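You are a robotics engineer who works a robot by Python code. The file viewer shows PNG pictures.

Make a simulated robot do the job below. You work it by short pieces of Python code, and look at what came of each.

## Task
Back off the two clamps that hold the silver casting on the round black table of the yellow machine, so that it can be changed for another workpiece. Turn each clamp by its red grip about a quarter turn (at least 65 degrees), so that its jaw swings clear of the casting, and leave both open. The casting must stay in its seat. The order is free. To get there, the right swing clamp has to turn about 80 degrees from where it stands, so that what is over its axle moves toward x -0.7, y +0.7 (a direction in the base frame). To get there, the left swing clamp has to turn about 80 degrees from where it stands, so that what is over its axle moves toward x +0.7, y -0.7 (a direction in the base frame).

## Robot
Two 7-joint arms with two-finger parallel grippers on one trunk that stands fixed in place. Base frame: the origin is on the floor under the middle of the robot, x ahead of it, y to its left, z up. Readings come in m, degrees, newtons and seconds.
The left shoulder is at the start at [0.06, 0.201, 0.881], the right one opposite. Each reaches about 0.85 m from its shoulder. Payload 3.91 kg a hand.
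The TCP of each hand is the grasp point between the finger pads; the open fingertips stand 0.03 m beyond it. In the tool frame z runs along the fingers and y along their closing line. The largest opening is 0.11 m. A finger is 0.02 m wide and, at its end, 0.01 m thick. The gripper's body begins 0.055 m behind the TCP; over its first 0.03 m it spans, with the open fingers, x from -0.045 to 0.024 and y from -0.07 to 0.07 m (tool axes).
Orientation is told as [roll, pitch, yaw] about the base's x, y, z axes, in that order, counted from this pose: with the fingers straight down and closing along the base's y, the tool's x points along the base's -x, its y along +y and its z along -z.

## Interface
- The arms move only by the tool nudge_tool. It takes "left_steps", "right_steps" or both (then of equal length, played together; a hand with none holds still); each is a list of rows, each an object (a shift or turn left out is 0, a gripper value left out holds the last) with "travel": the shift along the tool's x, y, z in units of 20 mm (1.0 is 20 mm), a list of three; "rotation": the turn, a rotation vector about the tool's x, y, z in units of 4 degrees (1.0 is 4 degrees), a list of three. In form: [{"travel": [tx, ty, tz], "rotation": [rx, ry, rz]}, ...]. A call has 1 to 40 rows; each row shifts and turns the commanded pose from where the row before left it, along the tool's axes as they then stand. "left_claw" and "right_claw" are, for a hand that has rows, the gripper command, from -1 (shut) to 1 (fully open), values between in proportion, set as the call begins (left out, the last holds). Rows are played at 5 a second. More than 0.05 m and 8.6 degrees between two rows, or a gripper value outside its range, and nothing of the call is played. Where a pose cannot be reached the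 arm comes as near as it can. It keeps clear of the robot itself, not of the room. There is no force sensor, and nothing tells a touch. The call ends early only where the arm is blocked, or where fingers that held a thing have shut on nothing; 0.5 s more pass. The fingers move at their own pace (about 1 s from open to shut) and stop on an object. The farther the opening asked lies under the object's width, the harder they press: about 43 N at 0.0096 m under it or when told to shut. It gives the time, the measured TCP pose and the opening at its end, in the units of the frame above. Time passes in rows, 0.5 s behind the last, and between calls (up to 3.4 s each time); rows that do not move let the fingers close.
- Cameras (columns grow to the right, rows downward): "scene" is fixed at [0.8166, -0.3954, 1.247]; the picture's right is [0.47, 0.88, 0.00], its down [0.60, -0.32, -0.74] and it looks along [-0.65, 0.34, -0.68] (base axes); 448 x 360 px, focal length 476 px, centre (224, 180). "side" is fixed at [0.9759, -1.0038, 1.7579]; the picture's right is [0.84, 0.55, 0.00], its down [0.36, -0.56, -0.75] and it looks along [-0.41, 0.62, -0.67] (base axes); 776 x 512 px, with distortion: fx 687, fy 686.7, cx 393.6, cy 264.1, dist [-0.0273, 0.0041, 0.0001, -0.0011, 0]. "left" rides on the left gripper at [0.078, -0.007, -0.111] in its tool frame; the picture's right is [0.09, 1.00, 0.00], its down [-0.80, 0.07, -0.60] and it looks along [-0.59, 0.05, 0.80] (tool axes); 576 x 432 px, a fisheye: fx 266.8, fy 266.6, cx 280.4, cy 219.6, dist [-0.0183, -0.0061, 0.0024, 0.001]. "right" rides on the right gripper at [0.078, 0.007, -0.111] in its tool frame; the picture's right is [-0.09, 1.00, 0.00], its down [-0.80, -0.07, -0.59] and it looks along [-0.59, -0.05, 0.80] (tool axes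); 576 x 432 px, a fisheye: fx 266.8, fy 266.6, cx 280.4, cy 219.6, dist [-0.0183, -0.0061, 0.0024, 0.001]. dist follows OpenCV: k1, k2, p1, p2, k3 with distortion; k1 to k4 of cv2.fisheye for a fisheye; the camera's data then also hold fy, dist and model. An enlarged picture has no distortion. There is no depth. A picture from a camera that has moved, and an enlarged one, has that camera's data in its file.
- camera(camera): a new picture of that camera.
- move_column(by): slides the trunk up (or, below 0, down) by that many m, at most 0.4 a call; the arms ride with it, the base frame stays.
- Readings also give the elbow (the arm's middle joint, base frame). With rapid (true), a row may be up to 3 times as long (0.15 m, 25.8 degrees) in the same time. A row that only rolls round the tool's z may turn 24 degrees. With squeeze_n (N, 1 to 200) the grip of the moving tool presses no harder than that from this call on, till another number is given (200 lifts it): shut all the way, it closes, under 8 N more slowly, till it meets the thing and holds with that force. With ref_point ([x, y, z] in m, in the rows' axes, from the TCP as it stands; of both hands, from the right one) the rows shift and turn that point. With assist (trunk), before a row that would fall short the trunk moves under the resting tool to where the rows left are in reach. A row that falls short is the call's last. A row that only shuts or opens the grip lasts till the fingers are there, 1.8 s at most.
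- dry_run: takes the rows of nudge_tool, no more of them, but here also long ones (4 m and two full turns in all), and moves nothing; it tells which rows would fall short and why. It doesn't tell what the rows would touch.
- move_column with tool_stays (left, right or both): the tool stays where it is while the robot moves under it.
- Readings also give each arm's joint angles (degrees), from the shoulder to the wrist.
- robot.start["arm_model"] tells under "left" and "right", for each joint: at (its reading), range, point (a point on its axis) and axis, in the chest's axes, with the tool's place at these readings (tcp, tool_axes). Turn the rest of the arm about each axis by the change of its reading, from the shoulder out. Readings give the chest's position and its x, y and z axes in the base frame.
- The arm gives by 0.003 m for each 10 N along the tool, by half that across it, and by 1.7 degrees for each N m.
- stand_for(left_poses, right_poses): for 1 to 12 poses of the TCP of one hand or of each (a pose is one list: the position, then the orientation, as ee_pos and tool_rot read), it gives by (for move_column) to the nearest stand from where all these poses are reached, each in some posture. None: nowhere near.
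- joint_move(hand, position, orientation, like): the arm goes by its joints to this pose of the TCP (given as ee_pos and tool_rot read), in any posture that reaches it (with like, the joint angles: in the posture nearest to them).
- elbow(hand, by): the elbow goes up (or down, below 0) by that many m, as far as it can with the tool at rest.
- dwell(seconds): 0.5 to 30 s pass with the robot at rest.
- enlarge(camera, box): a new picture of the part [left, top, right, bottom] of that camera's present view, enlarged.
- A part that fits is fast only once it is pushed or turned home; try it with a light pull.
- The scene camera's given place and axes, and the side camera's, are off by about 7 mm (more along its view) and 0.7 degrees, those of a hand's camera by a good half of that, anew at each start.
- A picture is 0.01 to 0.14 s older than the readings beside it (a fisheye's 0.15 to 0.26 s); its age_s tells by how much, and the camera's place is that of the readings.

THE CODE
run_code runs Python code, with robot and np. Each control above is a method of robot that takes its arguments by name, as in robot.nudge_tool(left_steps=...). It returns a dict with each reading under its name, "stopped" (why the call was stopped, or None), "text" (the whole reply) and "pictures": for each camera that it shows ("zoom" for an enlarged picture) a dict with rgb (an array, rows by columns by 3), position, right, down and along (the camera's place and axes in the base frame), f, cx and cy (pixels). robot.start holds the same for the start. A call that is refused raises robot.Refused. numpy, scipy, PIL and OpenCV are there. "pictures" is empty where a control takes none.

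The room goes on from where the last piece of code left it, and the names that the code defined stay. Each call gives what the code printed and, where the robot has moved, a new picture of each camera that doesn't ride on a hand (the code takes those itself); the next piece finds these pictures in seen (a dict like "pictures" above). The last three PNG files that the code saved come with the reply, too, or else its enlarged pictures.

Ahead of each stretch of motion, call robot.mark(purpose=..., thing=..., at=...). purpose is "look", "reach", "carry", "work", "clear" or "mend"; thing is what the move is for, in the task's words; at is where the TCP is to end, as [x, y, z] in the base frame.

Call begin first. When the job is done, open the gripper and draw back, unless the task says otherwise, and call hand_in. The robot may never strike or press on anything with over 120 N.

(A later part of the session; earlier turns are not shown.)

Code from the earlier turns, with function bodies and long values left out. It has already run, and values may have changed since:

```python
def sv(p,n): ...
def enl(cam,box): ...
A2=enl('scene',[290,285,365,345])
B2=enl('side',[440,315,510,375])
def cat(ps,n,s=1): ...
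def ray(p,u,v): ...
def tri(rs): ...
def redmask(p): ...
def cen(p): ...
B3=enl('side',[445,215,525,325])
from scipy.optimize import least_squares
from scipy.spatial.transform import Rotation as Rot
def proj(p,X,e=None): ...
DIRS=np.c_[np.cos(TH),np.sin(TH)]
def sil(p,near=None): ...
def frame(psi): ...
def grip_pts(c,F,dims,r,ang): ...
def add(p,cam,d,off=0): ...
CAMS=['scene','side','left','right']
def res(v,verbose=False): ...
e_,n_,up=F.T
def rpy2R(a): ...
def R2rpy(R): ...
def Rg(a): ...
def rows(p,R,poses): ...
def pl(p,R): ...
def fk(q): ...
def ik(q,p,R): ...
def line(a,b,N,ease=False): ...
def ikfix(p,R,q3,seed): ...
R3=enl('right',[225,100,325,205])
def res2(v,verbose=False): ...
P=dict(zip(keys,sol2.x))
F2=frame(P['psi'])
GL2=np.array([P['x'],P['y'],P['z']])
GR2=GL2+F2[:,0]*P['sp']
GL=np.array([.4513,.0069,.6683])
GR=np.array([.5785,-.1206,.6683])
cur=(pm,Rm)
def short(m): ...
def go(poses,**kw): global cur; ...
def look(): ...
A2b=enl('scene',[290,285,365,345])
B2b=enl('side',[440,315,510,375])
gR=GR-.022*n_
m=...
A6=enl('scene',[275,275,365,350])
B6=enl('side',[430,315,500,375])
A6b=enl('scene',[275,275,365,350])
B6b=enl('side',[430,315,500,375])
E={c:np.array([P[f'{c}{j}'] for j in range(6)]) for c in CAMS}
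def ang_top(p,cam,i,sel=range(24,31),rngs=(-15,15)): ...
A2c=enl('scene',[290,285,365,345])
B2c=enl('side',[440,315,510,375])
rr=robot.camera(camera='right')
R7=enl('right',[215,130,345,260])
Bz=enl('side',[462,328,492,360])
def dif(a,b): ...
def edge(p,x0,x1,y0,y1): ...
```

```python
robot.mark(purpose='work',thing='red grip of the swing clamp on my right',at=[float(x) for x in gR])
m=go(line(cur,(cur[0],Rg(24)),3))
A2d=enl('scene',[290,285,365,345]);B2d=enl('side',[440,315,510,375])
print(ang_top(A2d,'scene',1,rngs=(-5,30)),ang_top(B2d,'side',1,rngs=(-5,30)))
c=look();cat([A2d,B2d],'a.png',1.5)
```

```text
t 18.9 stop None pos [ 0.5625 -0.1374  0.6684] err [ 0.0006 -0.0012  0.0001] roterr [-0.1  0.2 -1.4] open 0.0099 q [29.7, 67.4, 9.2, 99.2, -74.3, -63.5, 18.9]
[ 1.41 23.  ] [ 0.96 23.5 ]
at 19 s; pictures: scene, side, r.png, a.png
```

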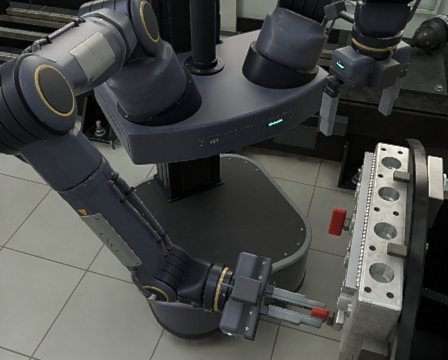

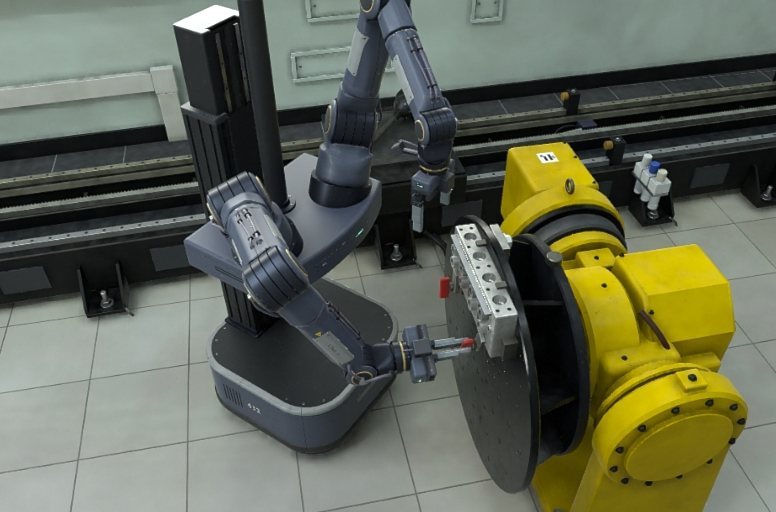

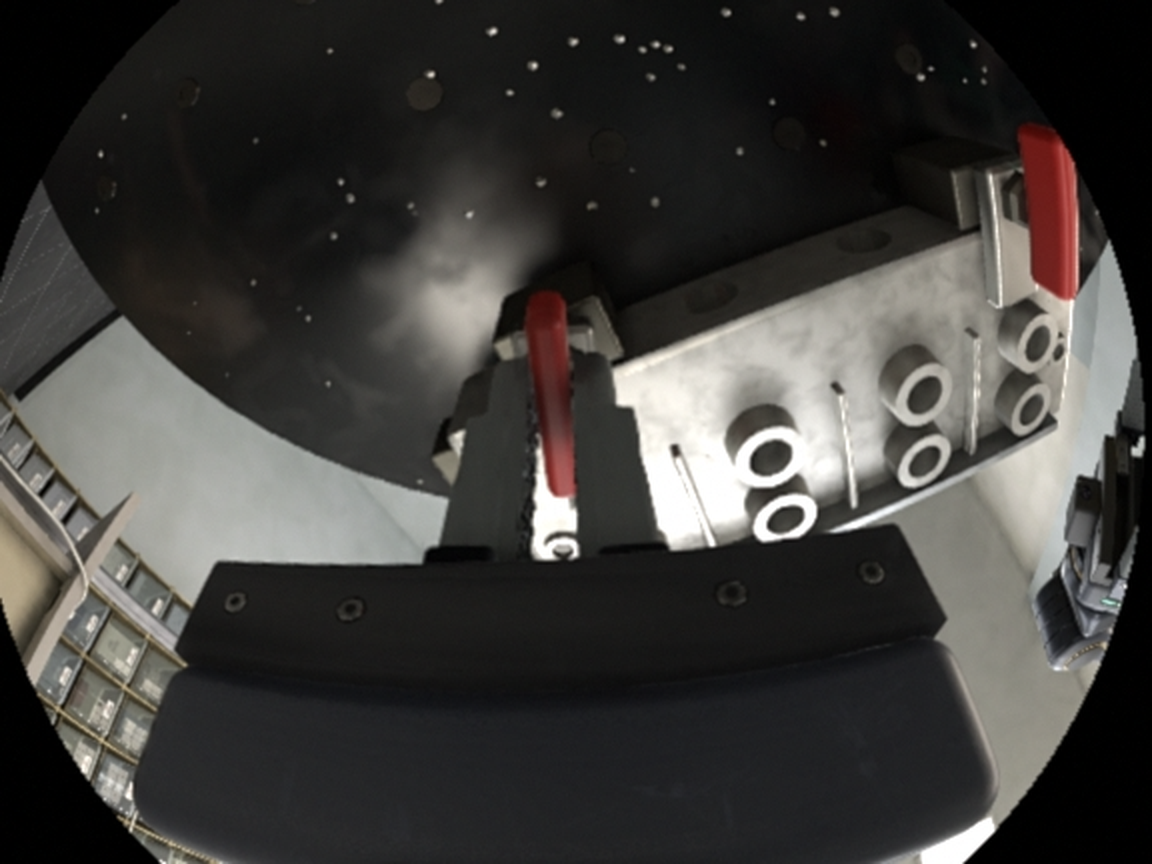

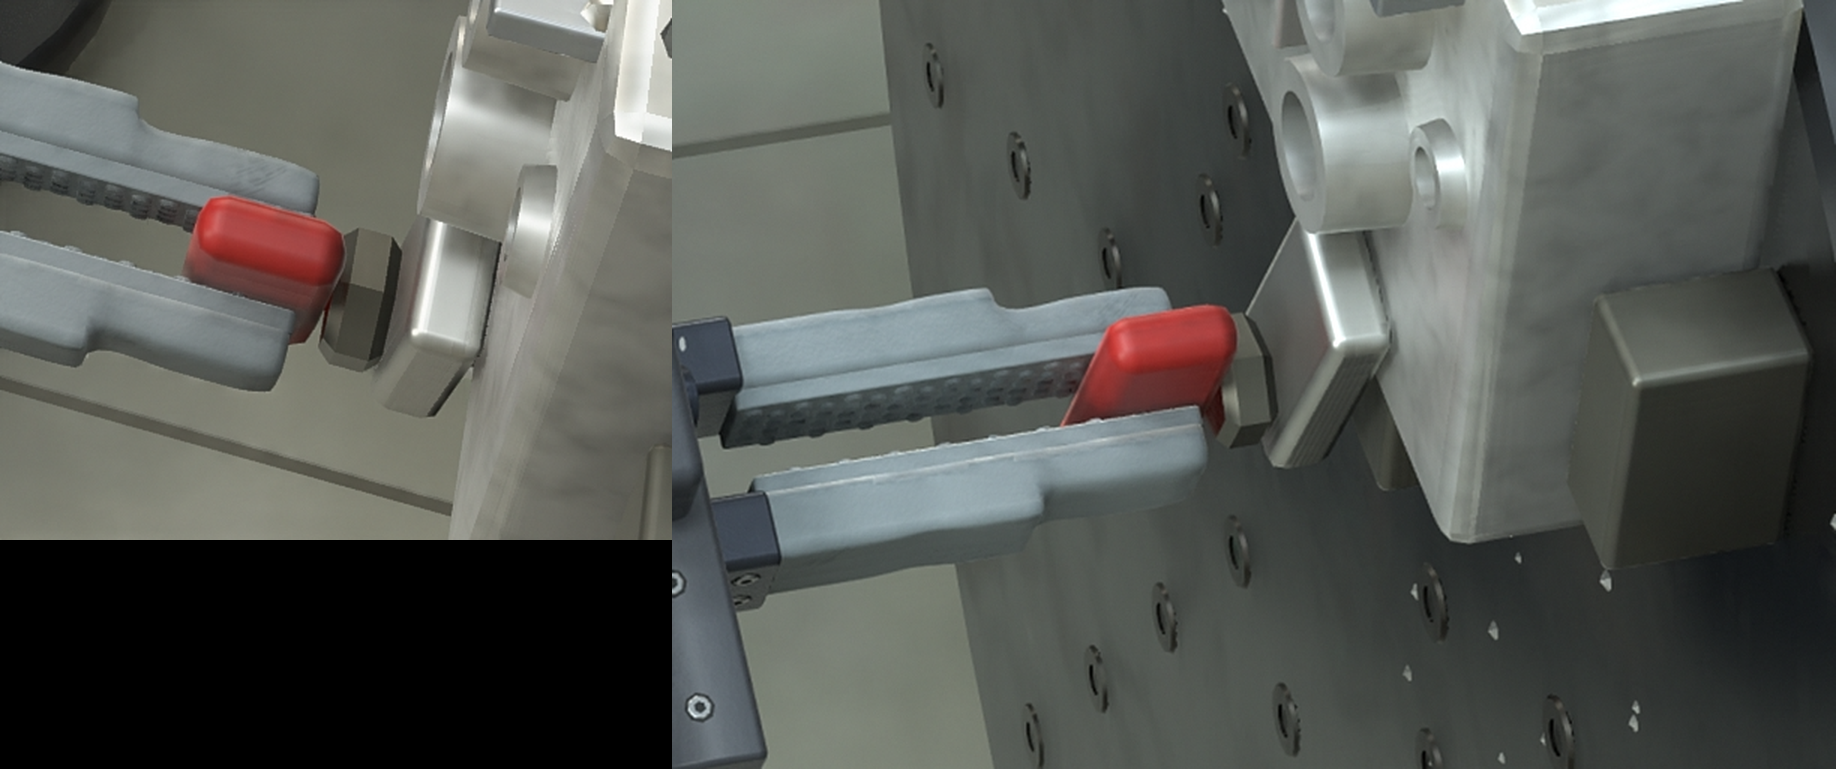

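```python
robot.mark(purpose='work',thing='red grip of the left swing clamp (the one on my right)',at=[float(x) for x in gR])
m=go(line(cur,(cur[0],Rg(85)),9,True))
A2d=enl('scene',[285,280,375,355]);B2d=enl('side',[440,315,510,375])
c=look();cat([A2d,B2d],'a.png',1.5)
R7=enl('right',[200,130,360,280]);cat([R7],'r2.png',1.5)
```

```text
t 21.1 stop None pos [ 0.5597 -0.1385  0.669 ] err [-0.0006 -0.004   0.0007] roterr [-0.   0.2 -1.4] open 0.0099 q [34.6, 68.0, 14.7, 99.7, -77.6, -59.4, 78.8]
at 21 s; pictures: scene, side, r.png, a.png, r2.png
```

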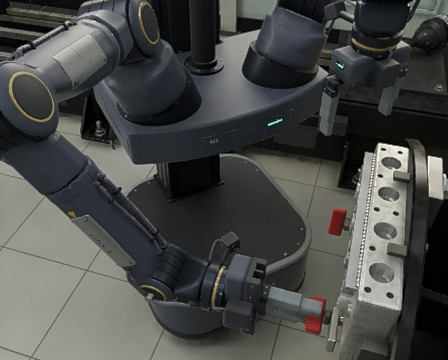

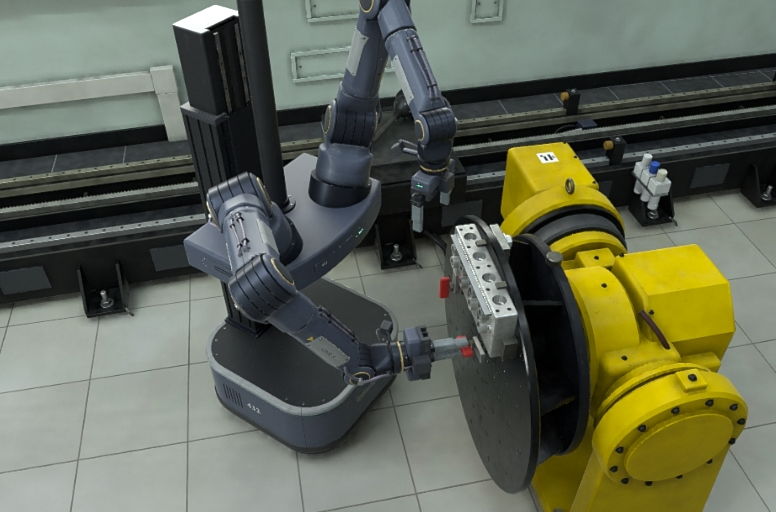

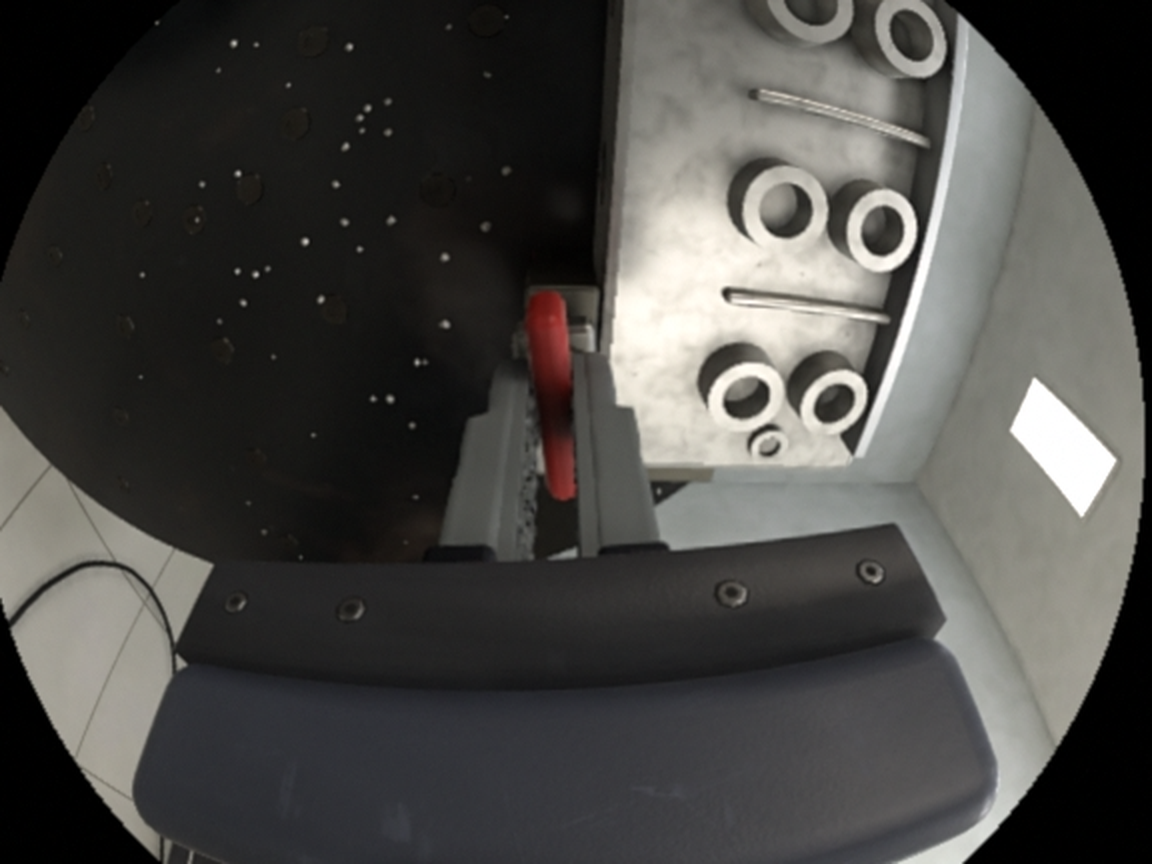

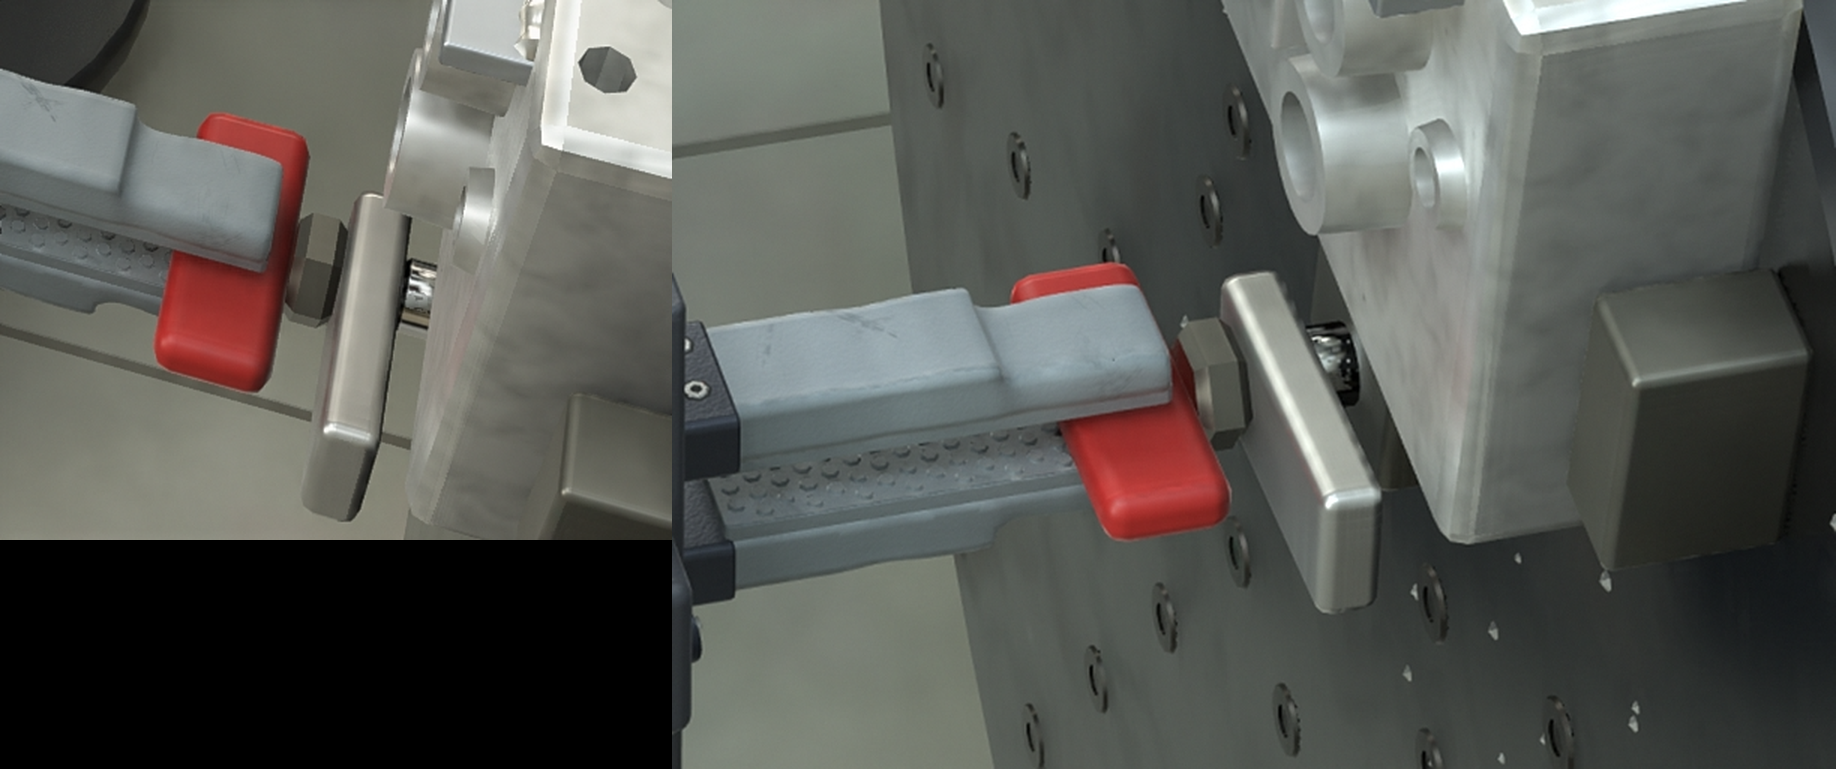

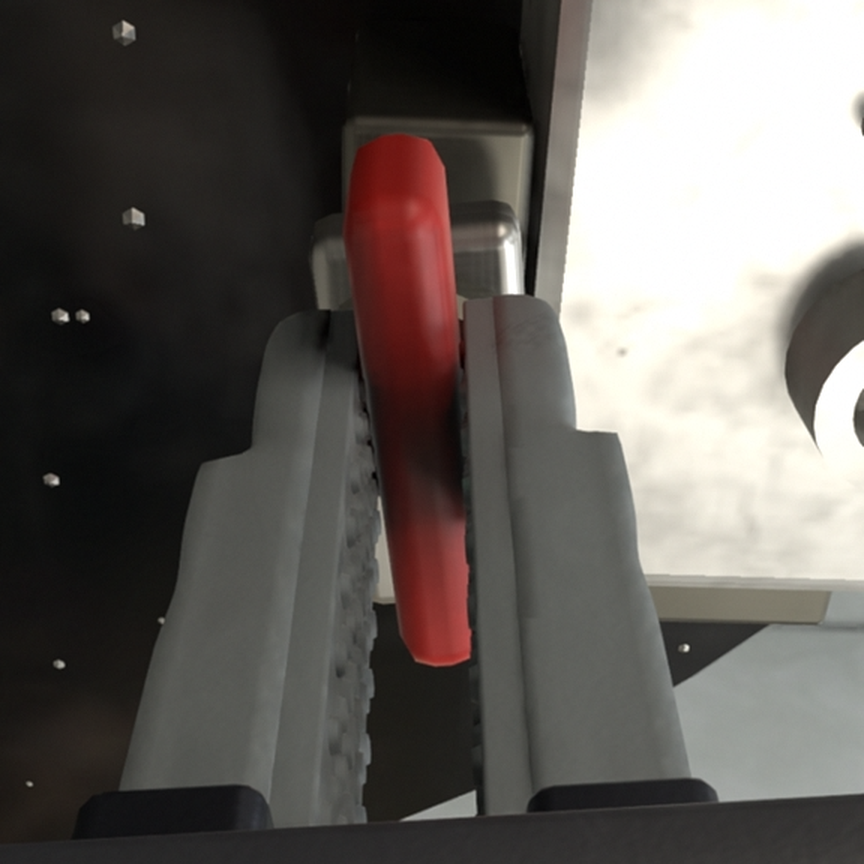

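```python
def rayc(p,cam,u,v):
    C=np.array([p['right'],p['down'],p['along']]);e=E[cam]
    d=Rot.from_rotvec(e[3:]).inv().apply([(u-p['cx'])/p['f'],(v-p['cy'])/p['f'],1]);d=C.T@d
    return np.array(p['position'])+C.T@e[:3],d/np.linalg.norm(d)
def onplane(p,cam,u,v,nn,G=GR2):
    o,d=rayc(p,cam,u,v);t=(nn-(o-G)@F2[:,1])/(d@F2[:,1]);return F2.T@(o+t*d-G)
print('casting corner',F2.T@(tri([rayc(R3,'right',45/1.5,537/1.5),rayc(B2d,'side',(1460-672)/1.5,541/1.5),rayc(A2d,'scene',418/1.5,520/1.5)])[0]-GR2))
print('casting edge',onplane(R7,'right',548/1.5,150/1.5,.032),onplane(R7,'right',575/1.5,150/1.5,.029))
print('jaw corners closed',[onplane(R3,'right',u/1.5,v/1.5,.0195) for u,v in((392,762),(601,750),(333,290),(574,272))])
print('jaw tip open',onplane(B2d,'side',(1330-672)/1.5,497/1.5,.0135),F2.T@(tri([rayc(B2d,'side',(1330-672)/1.5,497/1.5),rayc(A2d,'scene',328/1.5,428/1.5)])[0]-GR2))
```

```text
casting corner [0.0528 0.0344 0.0158]
casting edge [-0.016  0.032  0.014] [-0.0172  0.029   0.0171]
jaw corners closed [array([0.0122, 0.0195, 0.0426]), array([-0.0129,  0.0195,  0.0432]), array([ 0.0119,  0.0195, -0.0136]), array([-0.0131,  0.0195, -0.0131])]
jaw tip open [0.0491 0.0135 0.0265] [0.0428 0.0163 0.0184]
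at 21 s; pictures: none, as the robot has not moved
```

```python
gL=GL-.022*n_+.0005*up
endR=(gR-.0055*n_,Rg(90))
def sm(x):x=np.clip(x,0,1);return 3*x**2-2*x**3
# out along the axle, across while rolling back, in along the other axle
sn=[(0,-.031),(0,-.041),(0.0,-.052),(.04,-.061),(.14,-.066),(.28,-.068),(.43,-.068),(.58,-.067),(.72,-.065),(.85,-.062),(.95,-.057),(1,-.049),(1,-.039),(1,-.029),(1,-.022)]
path=[(GR+(gL+.022*n_-GR)*s+nn*n_,Rg(90*(1-s))) for s,nn in sn]
def dense(prev,ps,maxa=8.3,maxd=.045):
    out=[]
    for w in ps:
        a=np.degrees(Rot.from_matrix(prev[1].T@w[1]).magnitude());N=max(1,int(np.ceil(max(a/maxa,np.linalg.norm(w[0]-prev[0])/maxd))))
        out+=line(prev,w,N);prev=w
    return out
ss=np.array([.03,.09,.17,.26,.35,.44,.53,.62,.71,.80,.88,.95,.99])
sn=[(0,-.032),(0,-.042),(0,-.052)]+[(s,float(np.interp(s,[0,.03,.1,.25,.6,.8,.9,.95,.99],[-.052,-.060,-.065,-.068,-.067,-.064,-.060,-.056,-.050]))) for s in ss]+[(1,-.041),(1,-.031),(1,-.022)]
path=[(GR+(gL+.022*n_-GR)*s+nn*n_,Rg(90*(1-s))) for s,nn in sn]
turnL=line(path[-1],(gL-.0055*n_,Rg(-90)),12)
d=robot.dry_run(right_steps=rows(*cur,[endR]+path+turnL+[(gL-.06*n_,Rg(-90))]));print(d['text'])
if d['text'].startswith('every row'):
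    robot.mark(purpose='work',thing='red grip of the left swing clamp (the one on my right)',at=[float(x) for x in endR[0]])
    m=go([endR])
    robot.mark(purpose='clear',thing='red grip of the left swing clamp (the one on my right)',at=[float(x) for x in endR[0]])
    m=go([cur],right_claw=-.3)
    robot.mark(purpose='reach',thing='red grip of the right swing clamp (the one on my left)',at=[float(x) for x in gL])
    m=go(path)
    c=look();R6=enl('right',[215,130,345,260]);A6=enl('scene',[290,185,380,260]);B6=enl('side',[410,260,510,375]);cat([R6],'r2.png',1.5);cat([A6,B6],'a.png',1.5)
```

```text
every row is in reach
t 21.7 stop None pos [ 0.5595 -0.1387  0.669 ] err [-0.0006  0.0013  0.0007] roterr [-0.   0.2 -1.6] open 0.0099 q [35.0, 68.0, 15.1, 99.8, -77.9, -59.3, 83.5]
t 22.6 stop None pos [ 0.5597 -0.1389  0.6685] err [-0.0003  0.0013  0.0002] roterr [ 0.2 -0.3 -0.5] open 0.039 q [35.1, 68.0, 15.2, 100.1, -77.2, -58.9, 83.9]
t 26.9 stop None pos [ 0.436  -0.0072  0.6698] err [-0.0008  0.0012  0.001 ] roterr [ 0.1  0.  -0.3] open 0.039 q [19.6, 77.5, 11.6, 122.1, -52.8, -77.4, -37.8]
at 27 s; pictures: scene, side, r.png, r2.png, a.png
```

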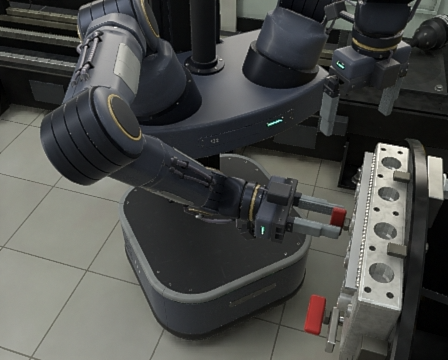

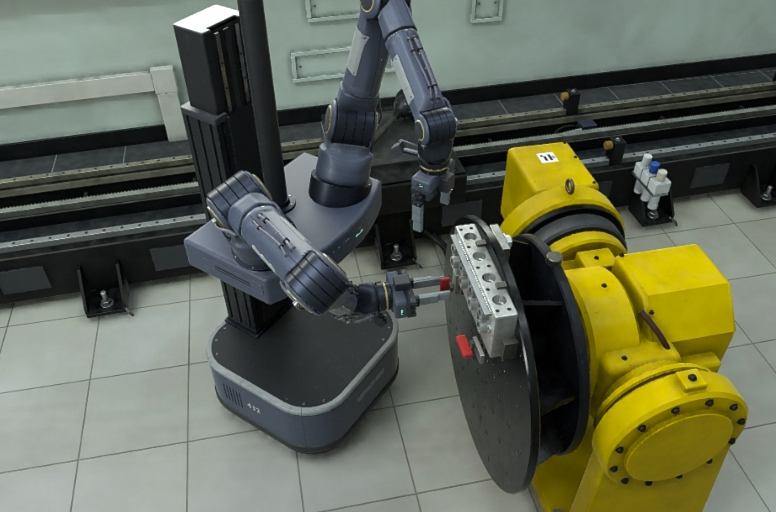

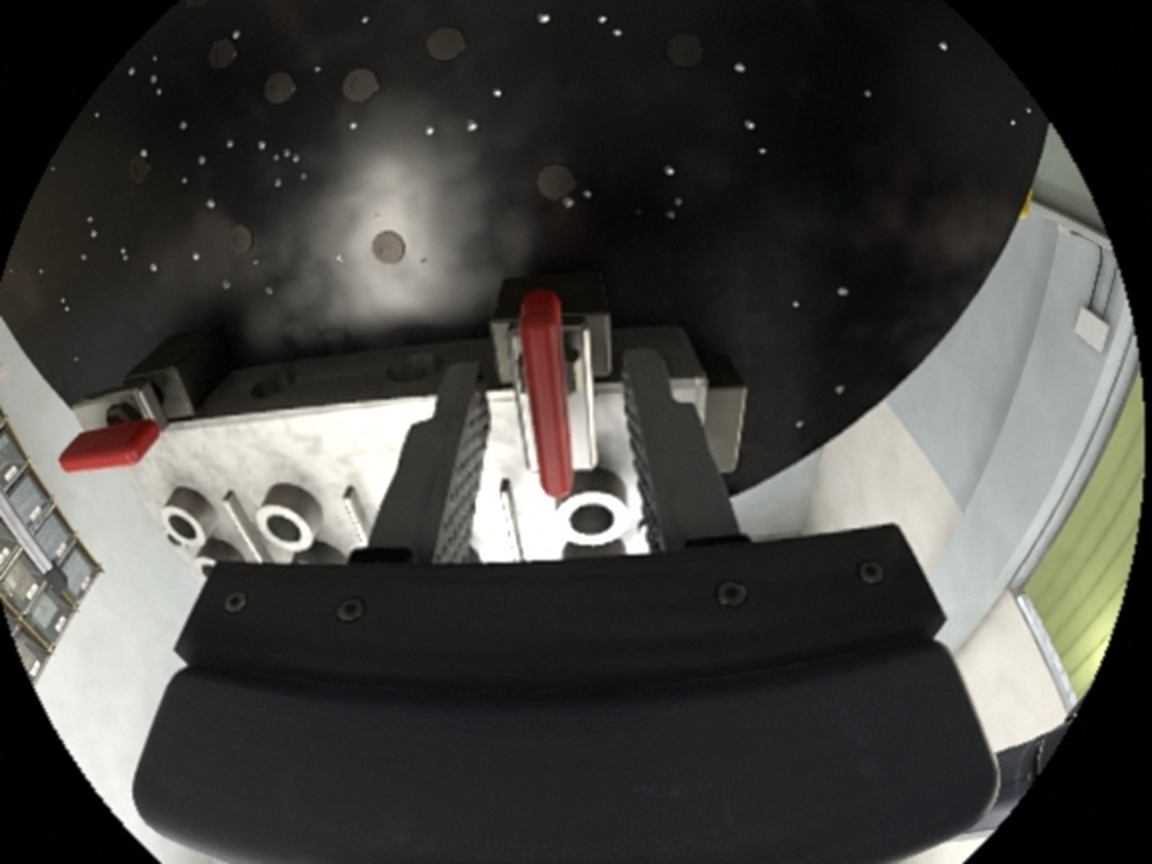

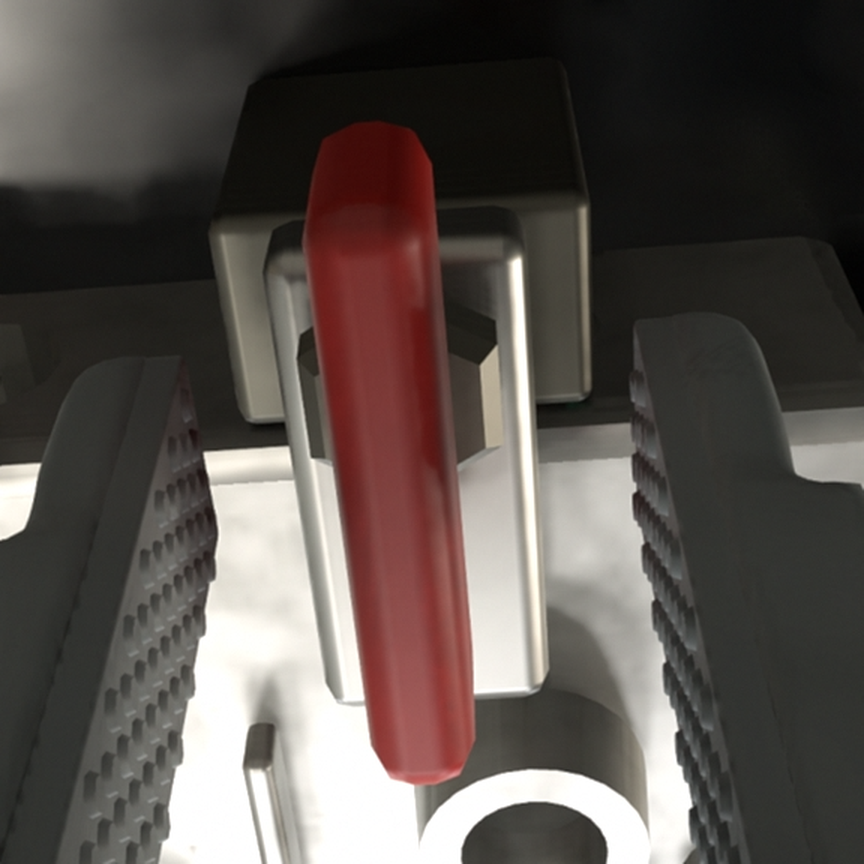

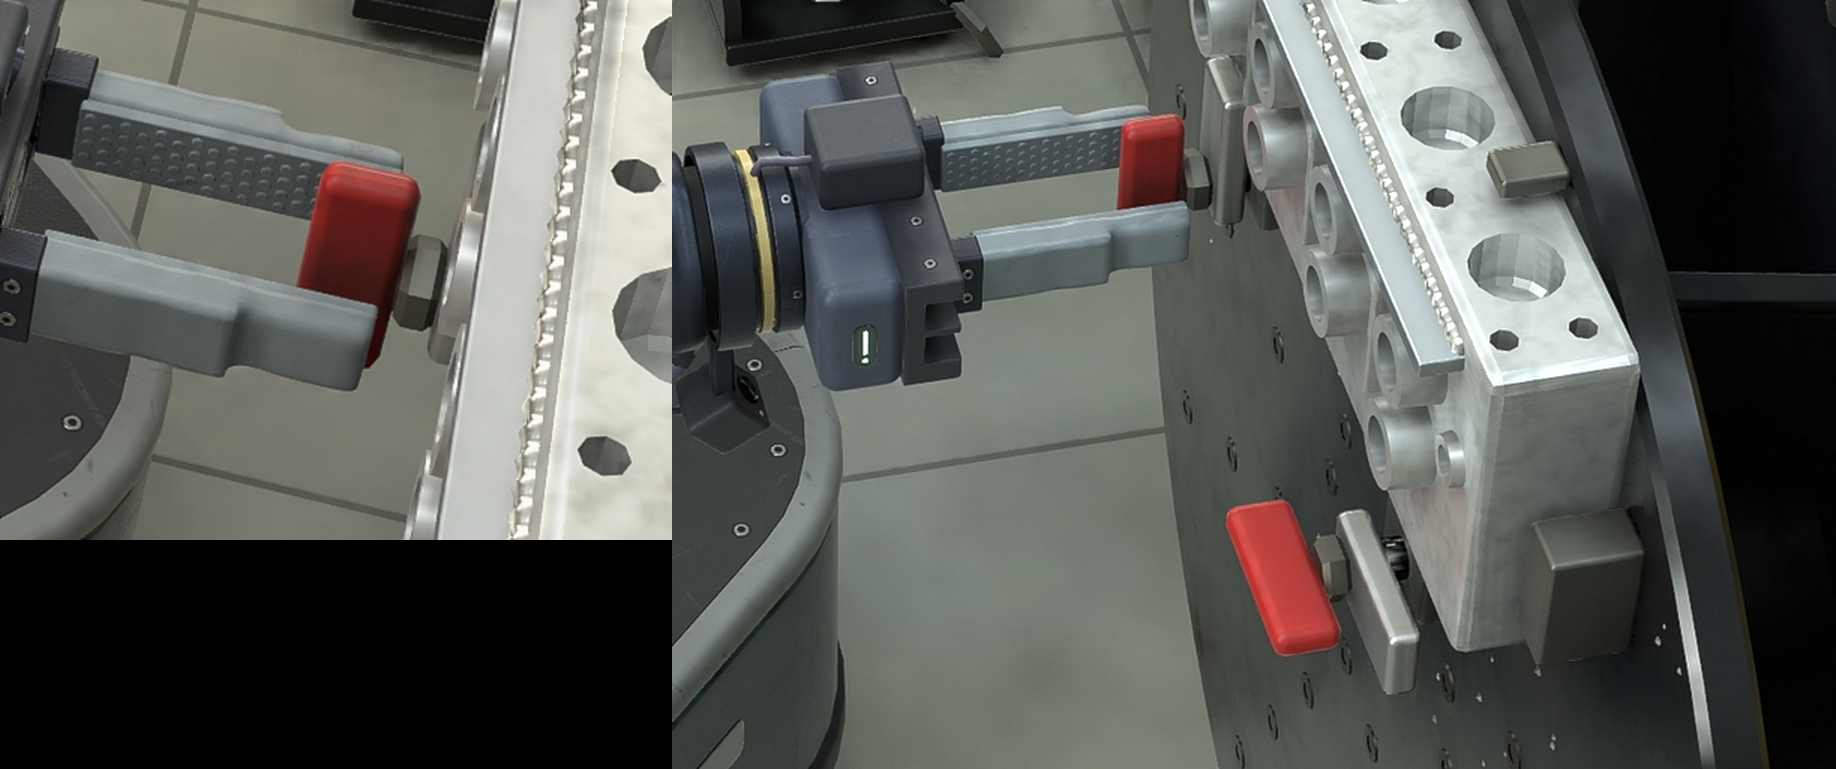

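```python
gL2=cur[0]+.0016*e_+.0008*up
robot.mark(purpose='work',thing='red grip of the right swing clamp (the one on my left)',at=[float(x) for x in gL2-.0052*n_])
m=go([(gL2,Rg(0))]*3,right_claw=-1)
def hel(a):return (gL2-.0052*n_*abs(a)/90,Rg(a))
if .005<m['right_opening']<.013:
    m=go([hel(a) for a in(-4,-9,-14,-20,-26)])
    if m['right_opening']<.0115:
        m=go(line(cur,hel(-89.5),9,True))
c=look();A6=enl('scene',[290,185,380,260]);B6=enl('side',[410,250,490,320]);cat([A6,B6],'a.png',1.5)
```

```text
t 27.6 stop None pos [ 0.4362 -0.0088  0.6698] err [-0.0012  0.0002  0.0002] roterr [ 0.3  0.1 -0.2] open 0.0099 q [19.8, 77.2, 11.5, 122.0, -53.1, -77.1, -37.2]
t 28.9 stop None pos [ 0.4364 -0.0096  0.6694] err [-0.0005  0.0013 -0.0002] roterr [0.  0.2 0.6] open 0.0099 q [14.4, 76.2, 6.7, 122.2, -51.2, -81.7, -59.0]
t 31.0 stop None pos [ 0.433  -0.0124  0.6688] err [-0.0009  0.0006 -0.0008] roterr [0.2 0.2 0.6] open 0.0099 q [0.6, 76.3, -6.2, 122.7, -45.3, -93.7, -112.7]
at 31 s; pictures: scene, side, r.png, a.png
```

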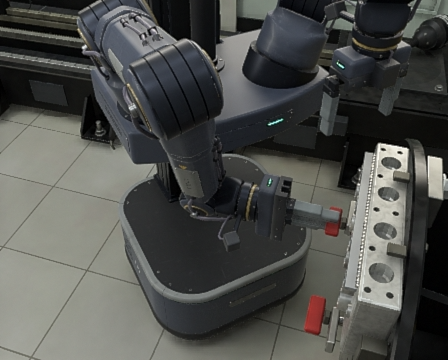

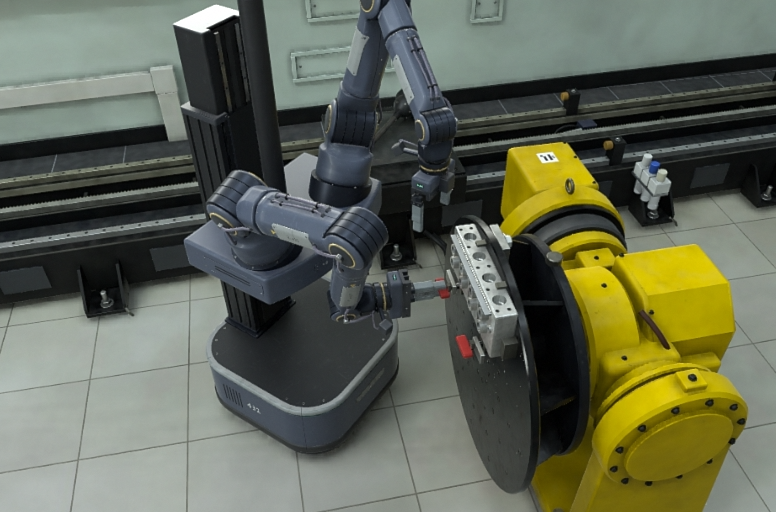

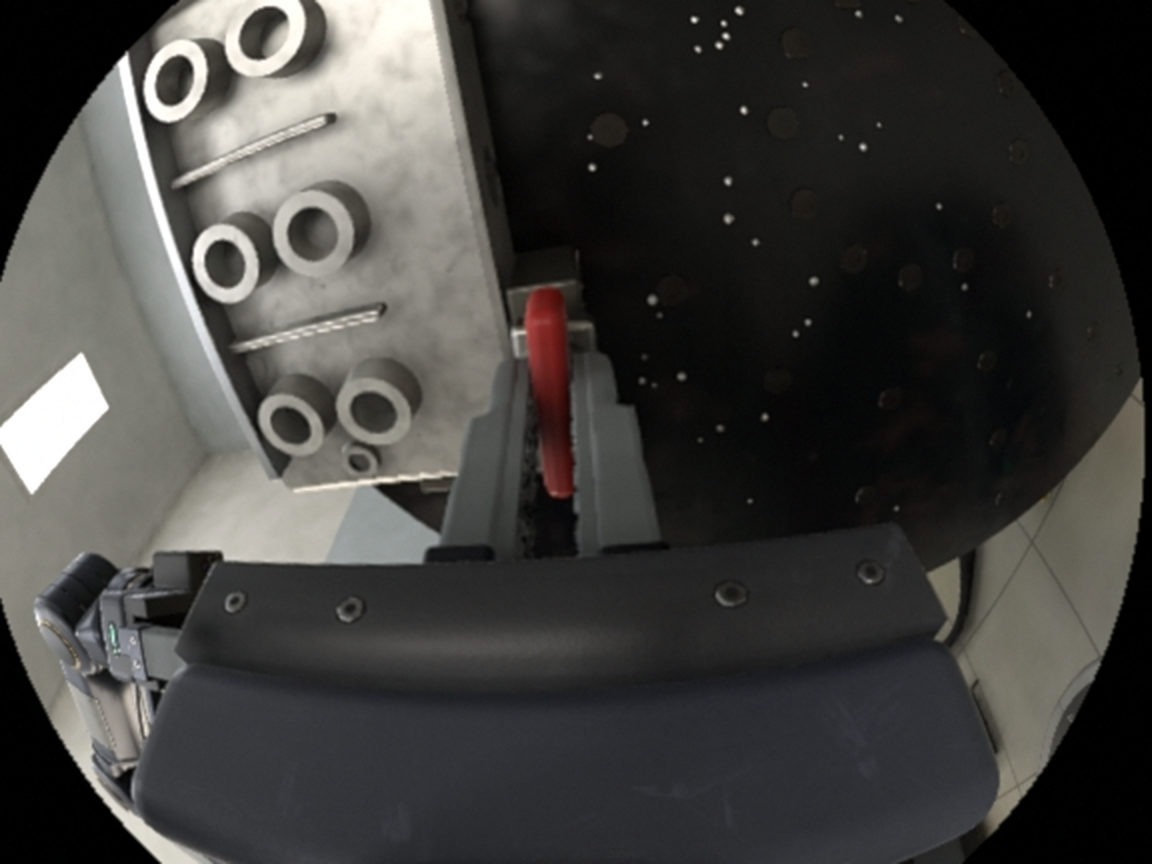

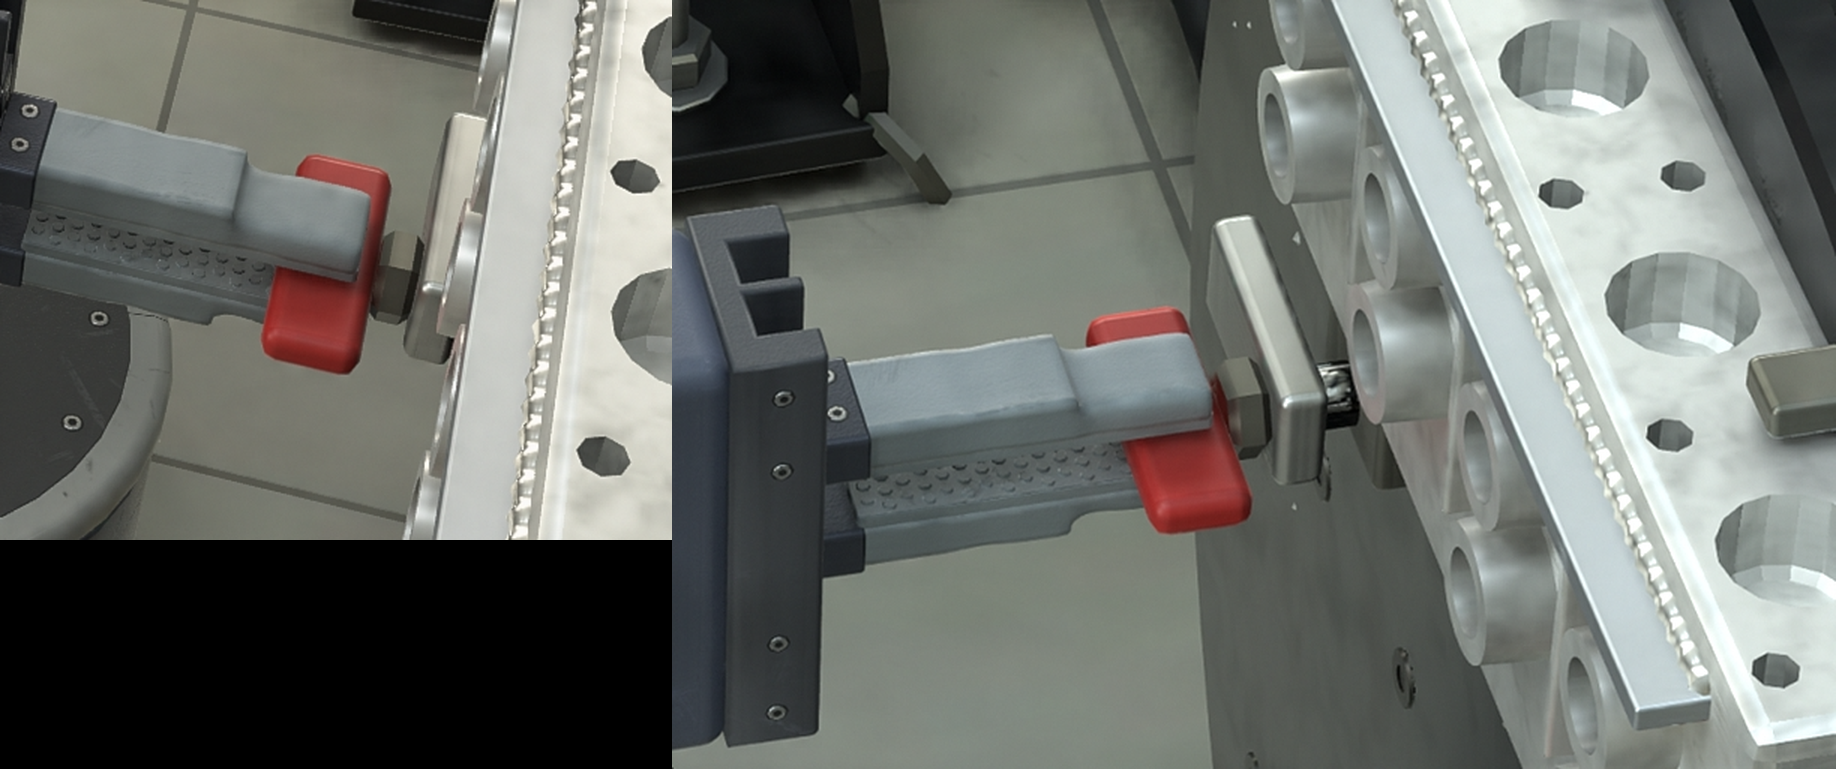

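```python
b=cur[0]
out=[(b-a*n_+s*e_,cur[1]) for a,s in((0,0),(0,0),(0,0),(.006,0),(.018,0),(.034,.003),(.052,.012),(.070,.027),(.085,.045),(.094,.062),(.098,.072))]
d=robot.dry_run(right_steps=rows(*cur,out));print(d['text'])
if d['text'].startswith('every row'):
    robot.mark(purpose='clear',thing='red grip of the right swing clamp (the one on my left)',at=[float(x) for x in out[-1][0]])
    m=go(out,right_claw=1)
    c=look()
    fin=[(enl('scene',[305,190,380,250]),'scene',0),(enl('side',[420,260,490,320]),'side',0),(enl('scene',[290,285,365,345]),'scene',1),(enl('side',[440,315,510,375]),'side',1)]
    for p,cam,i in fin:
        h=sil(p)
        f=lambda v:(proj(p,grip_pts([GL2,GR2][i]+v[1]*n_,F2,[P['t'],P['d'],P['l']],P['r'],v[0]),E[cam])@DIRS.T).max(0)-h
        s=least_squares(f,[[-1.5,1.5][i],-.005],x_scale=[.1,.001]);print(cam,i,np.degrees(s.x[0]).round(1),s.x[1].round(4),s.fun.std().round(2))
    B3b=enl('side',[445,215,525,325]);cat([B3,B3b],'a.png',1.2)
    cat([enl('side',[420,205,560,385])],'b.png',1.5)
```

```text
every row is in reach
t 34.6 stop None pos [ 0.4142 -0.1332  0.6694] err [-0.0007 -0.0001 -0.0002] roterr [-0.1  0.2 -0.1] open 0.1101 q [14.5, 69.7, -19.8, 124.2, -66.5, -98.0, -108.1]
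scene 0 -89.1 -0.0056 1.28
side 0 -89.0 -0.0057 1.79
scene 1 87.2 -0.0055 1.6
side 1 87.2 -0.0056 1.44
at 35 s; pictures: scene, side, r.png, a.png, b.png
```

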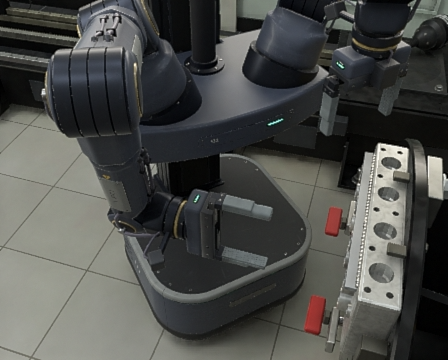

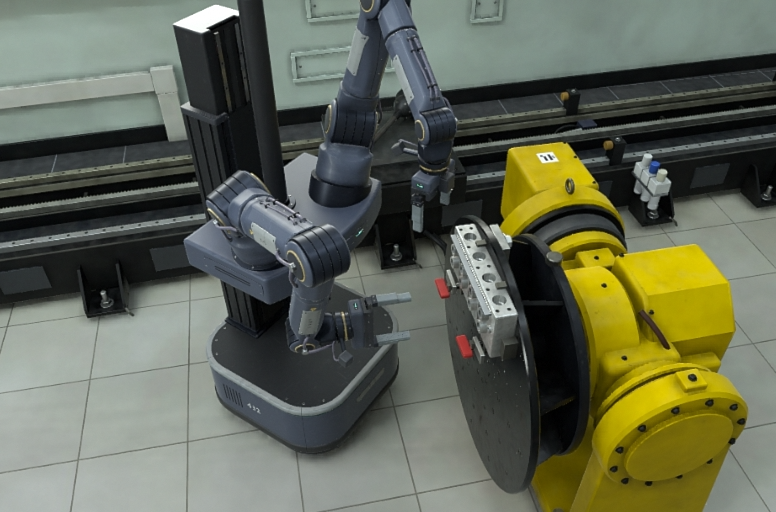

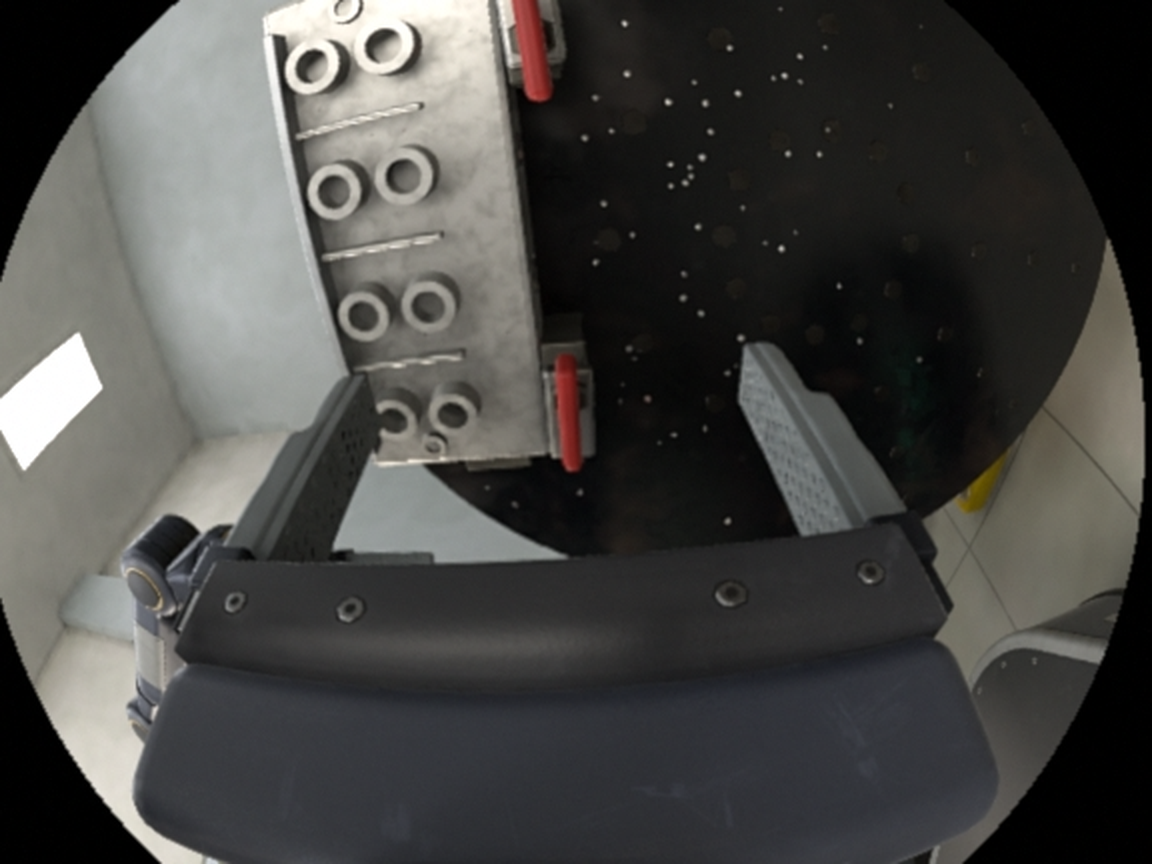

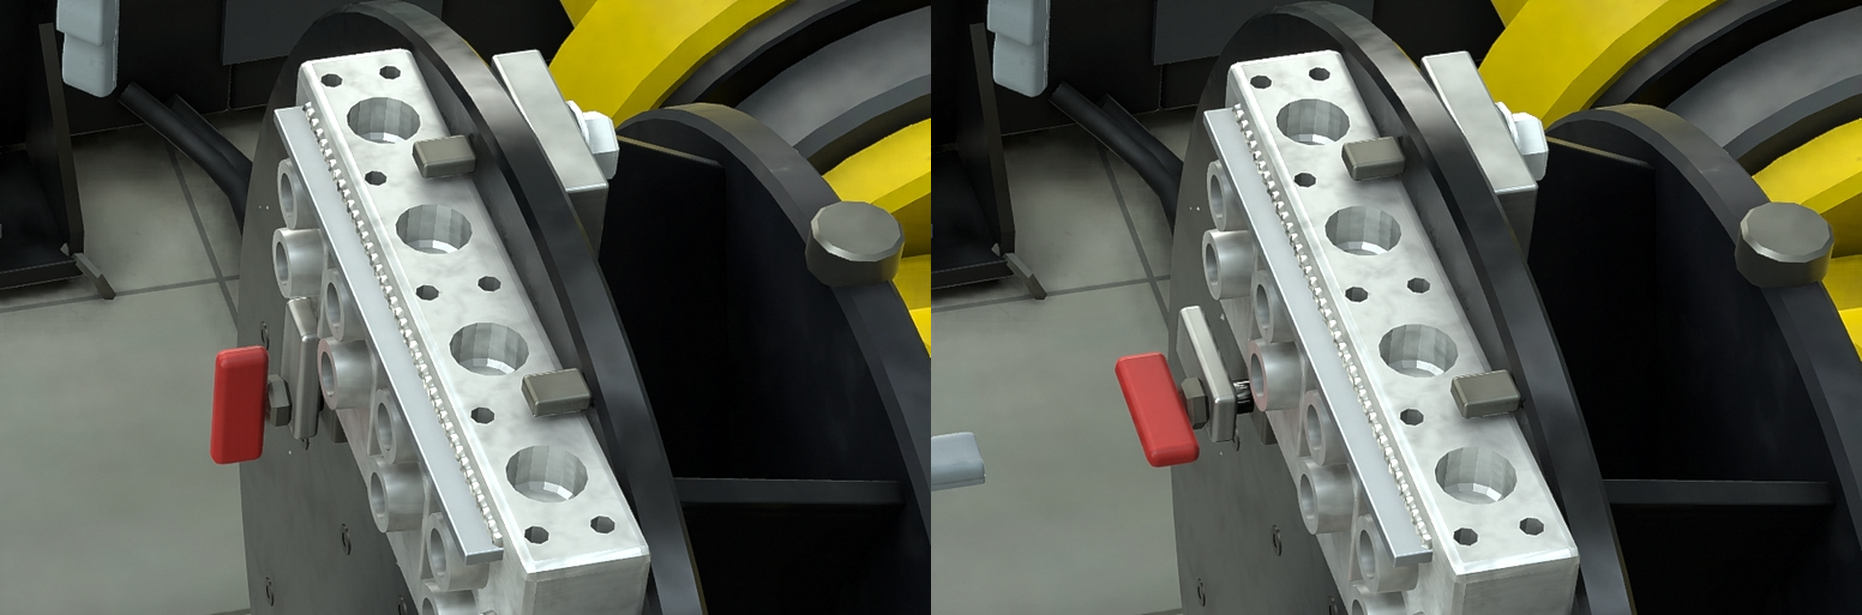

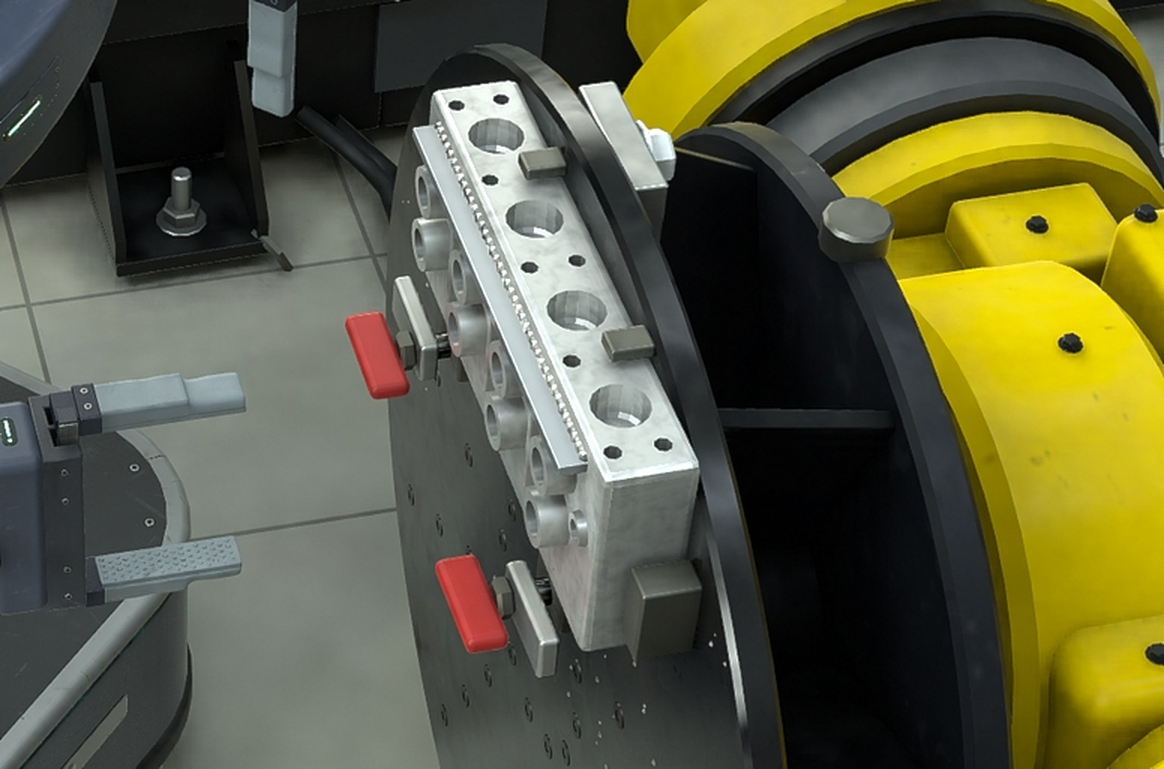

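Request:
hand_in()

```text
Handed in.
```

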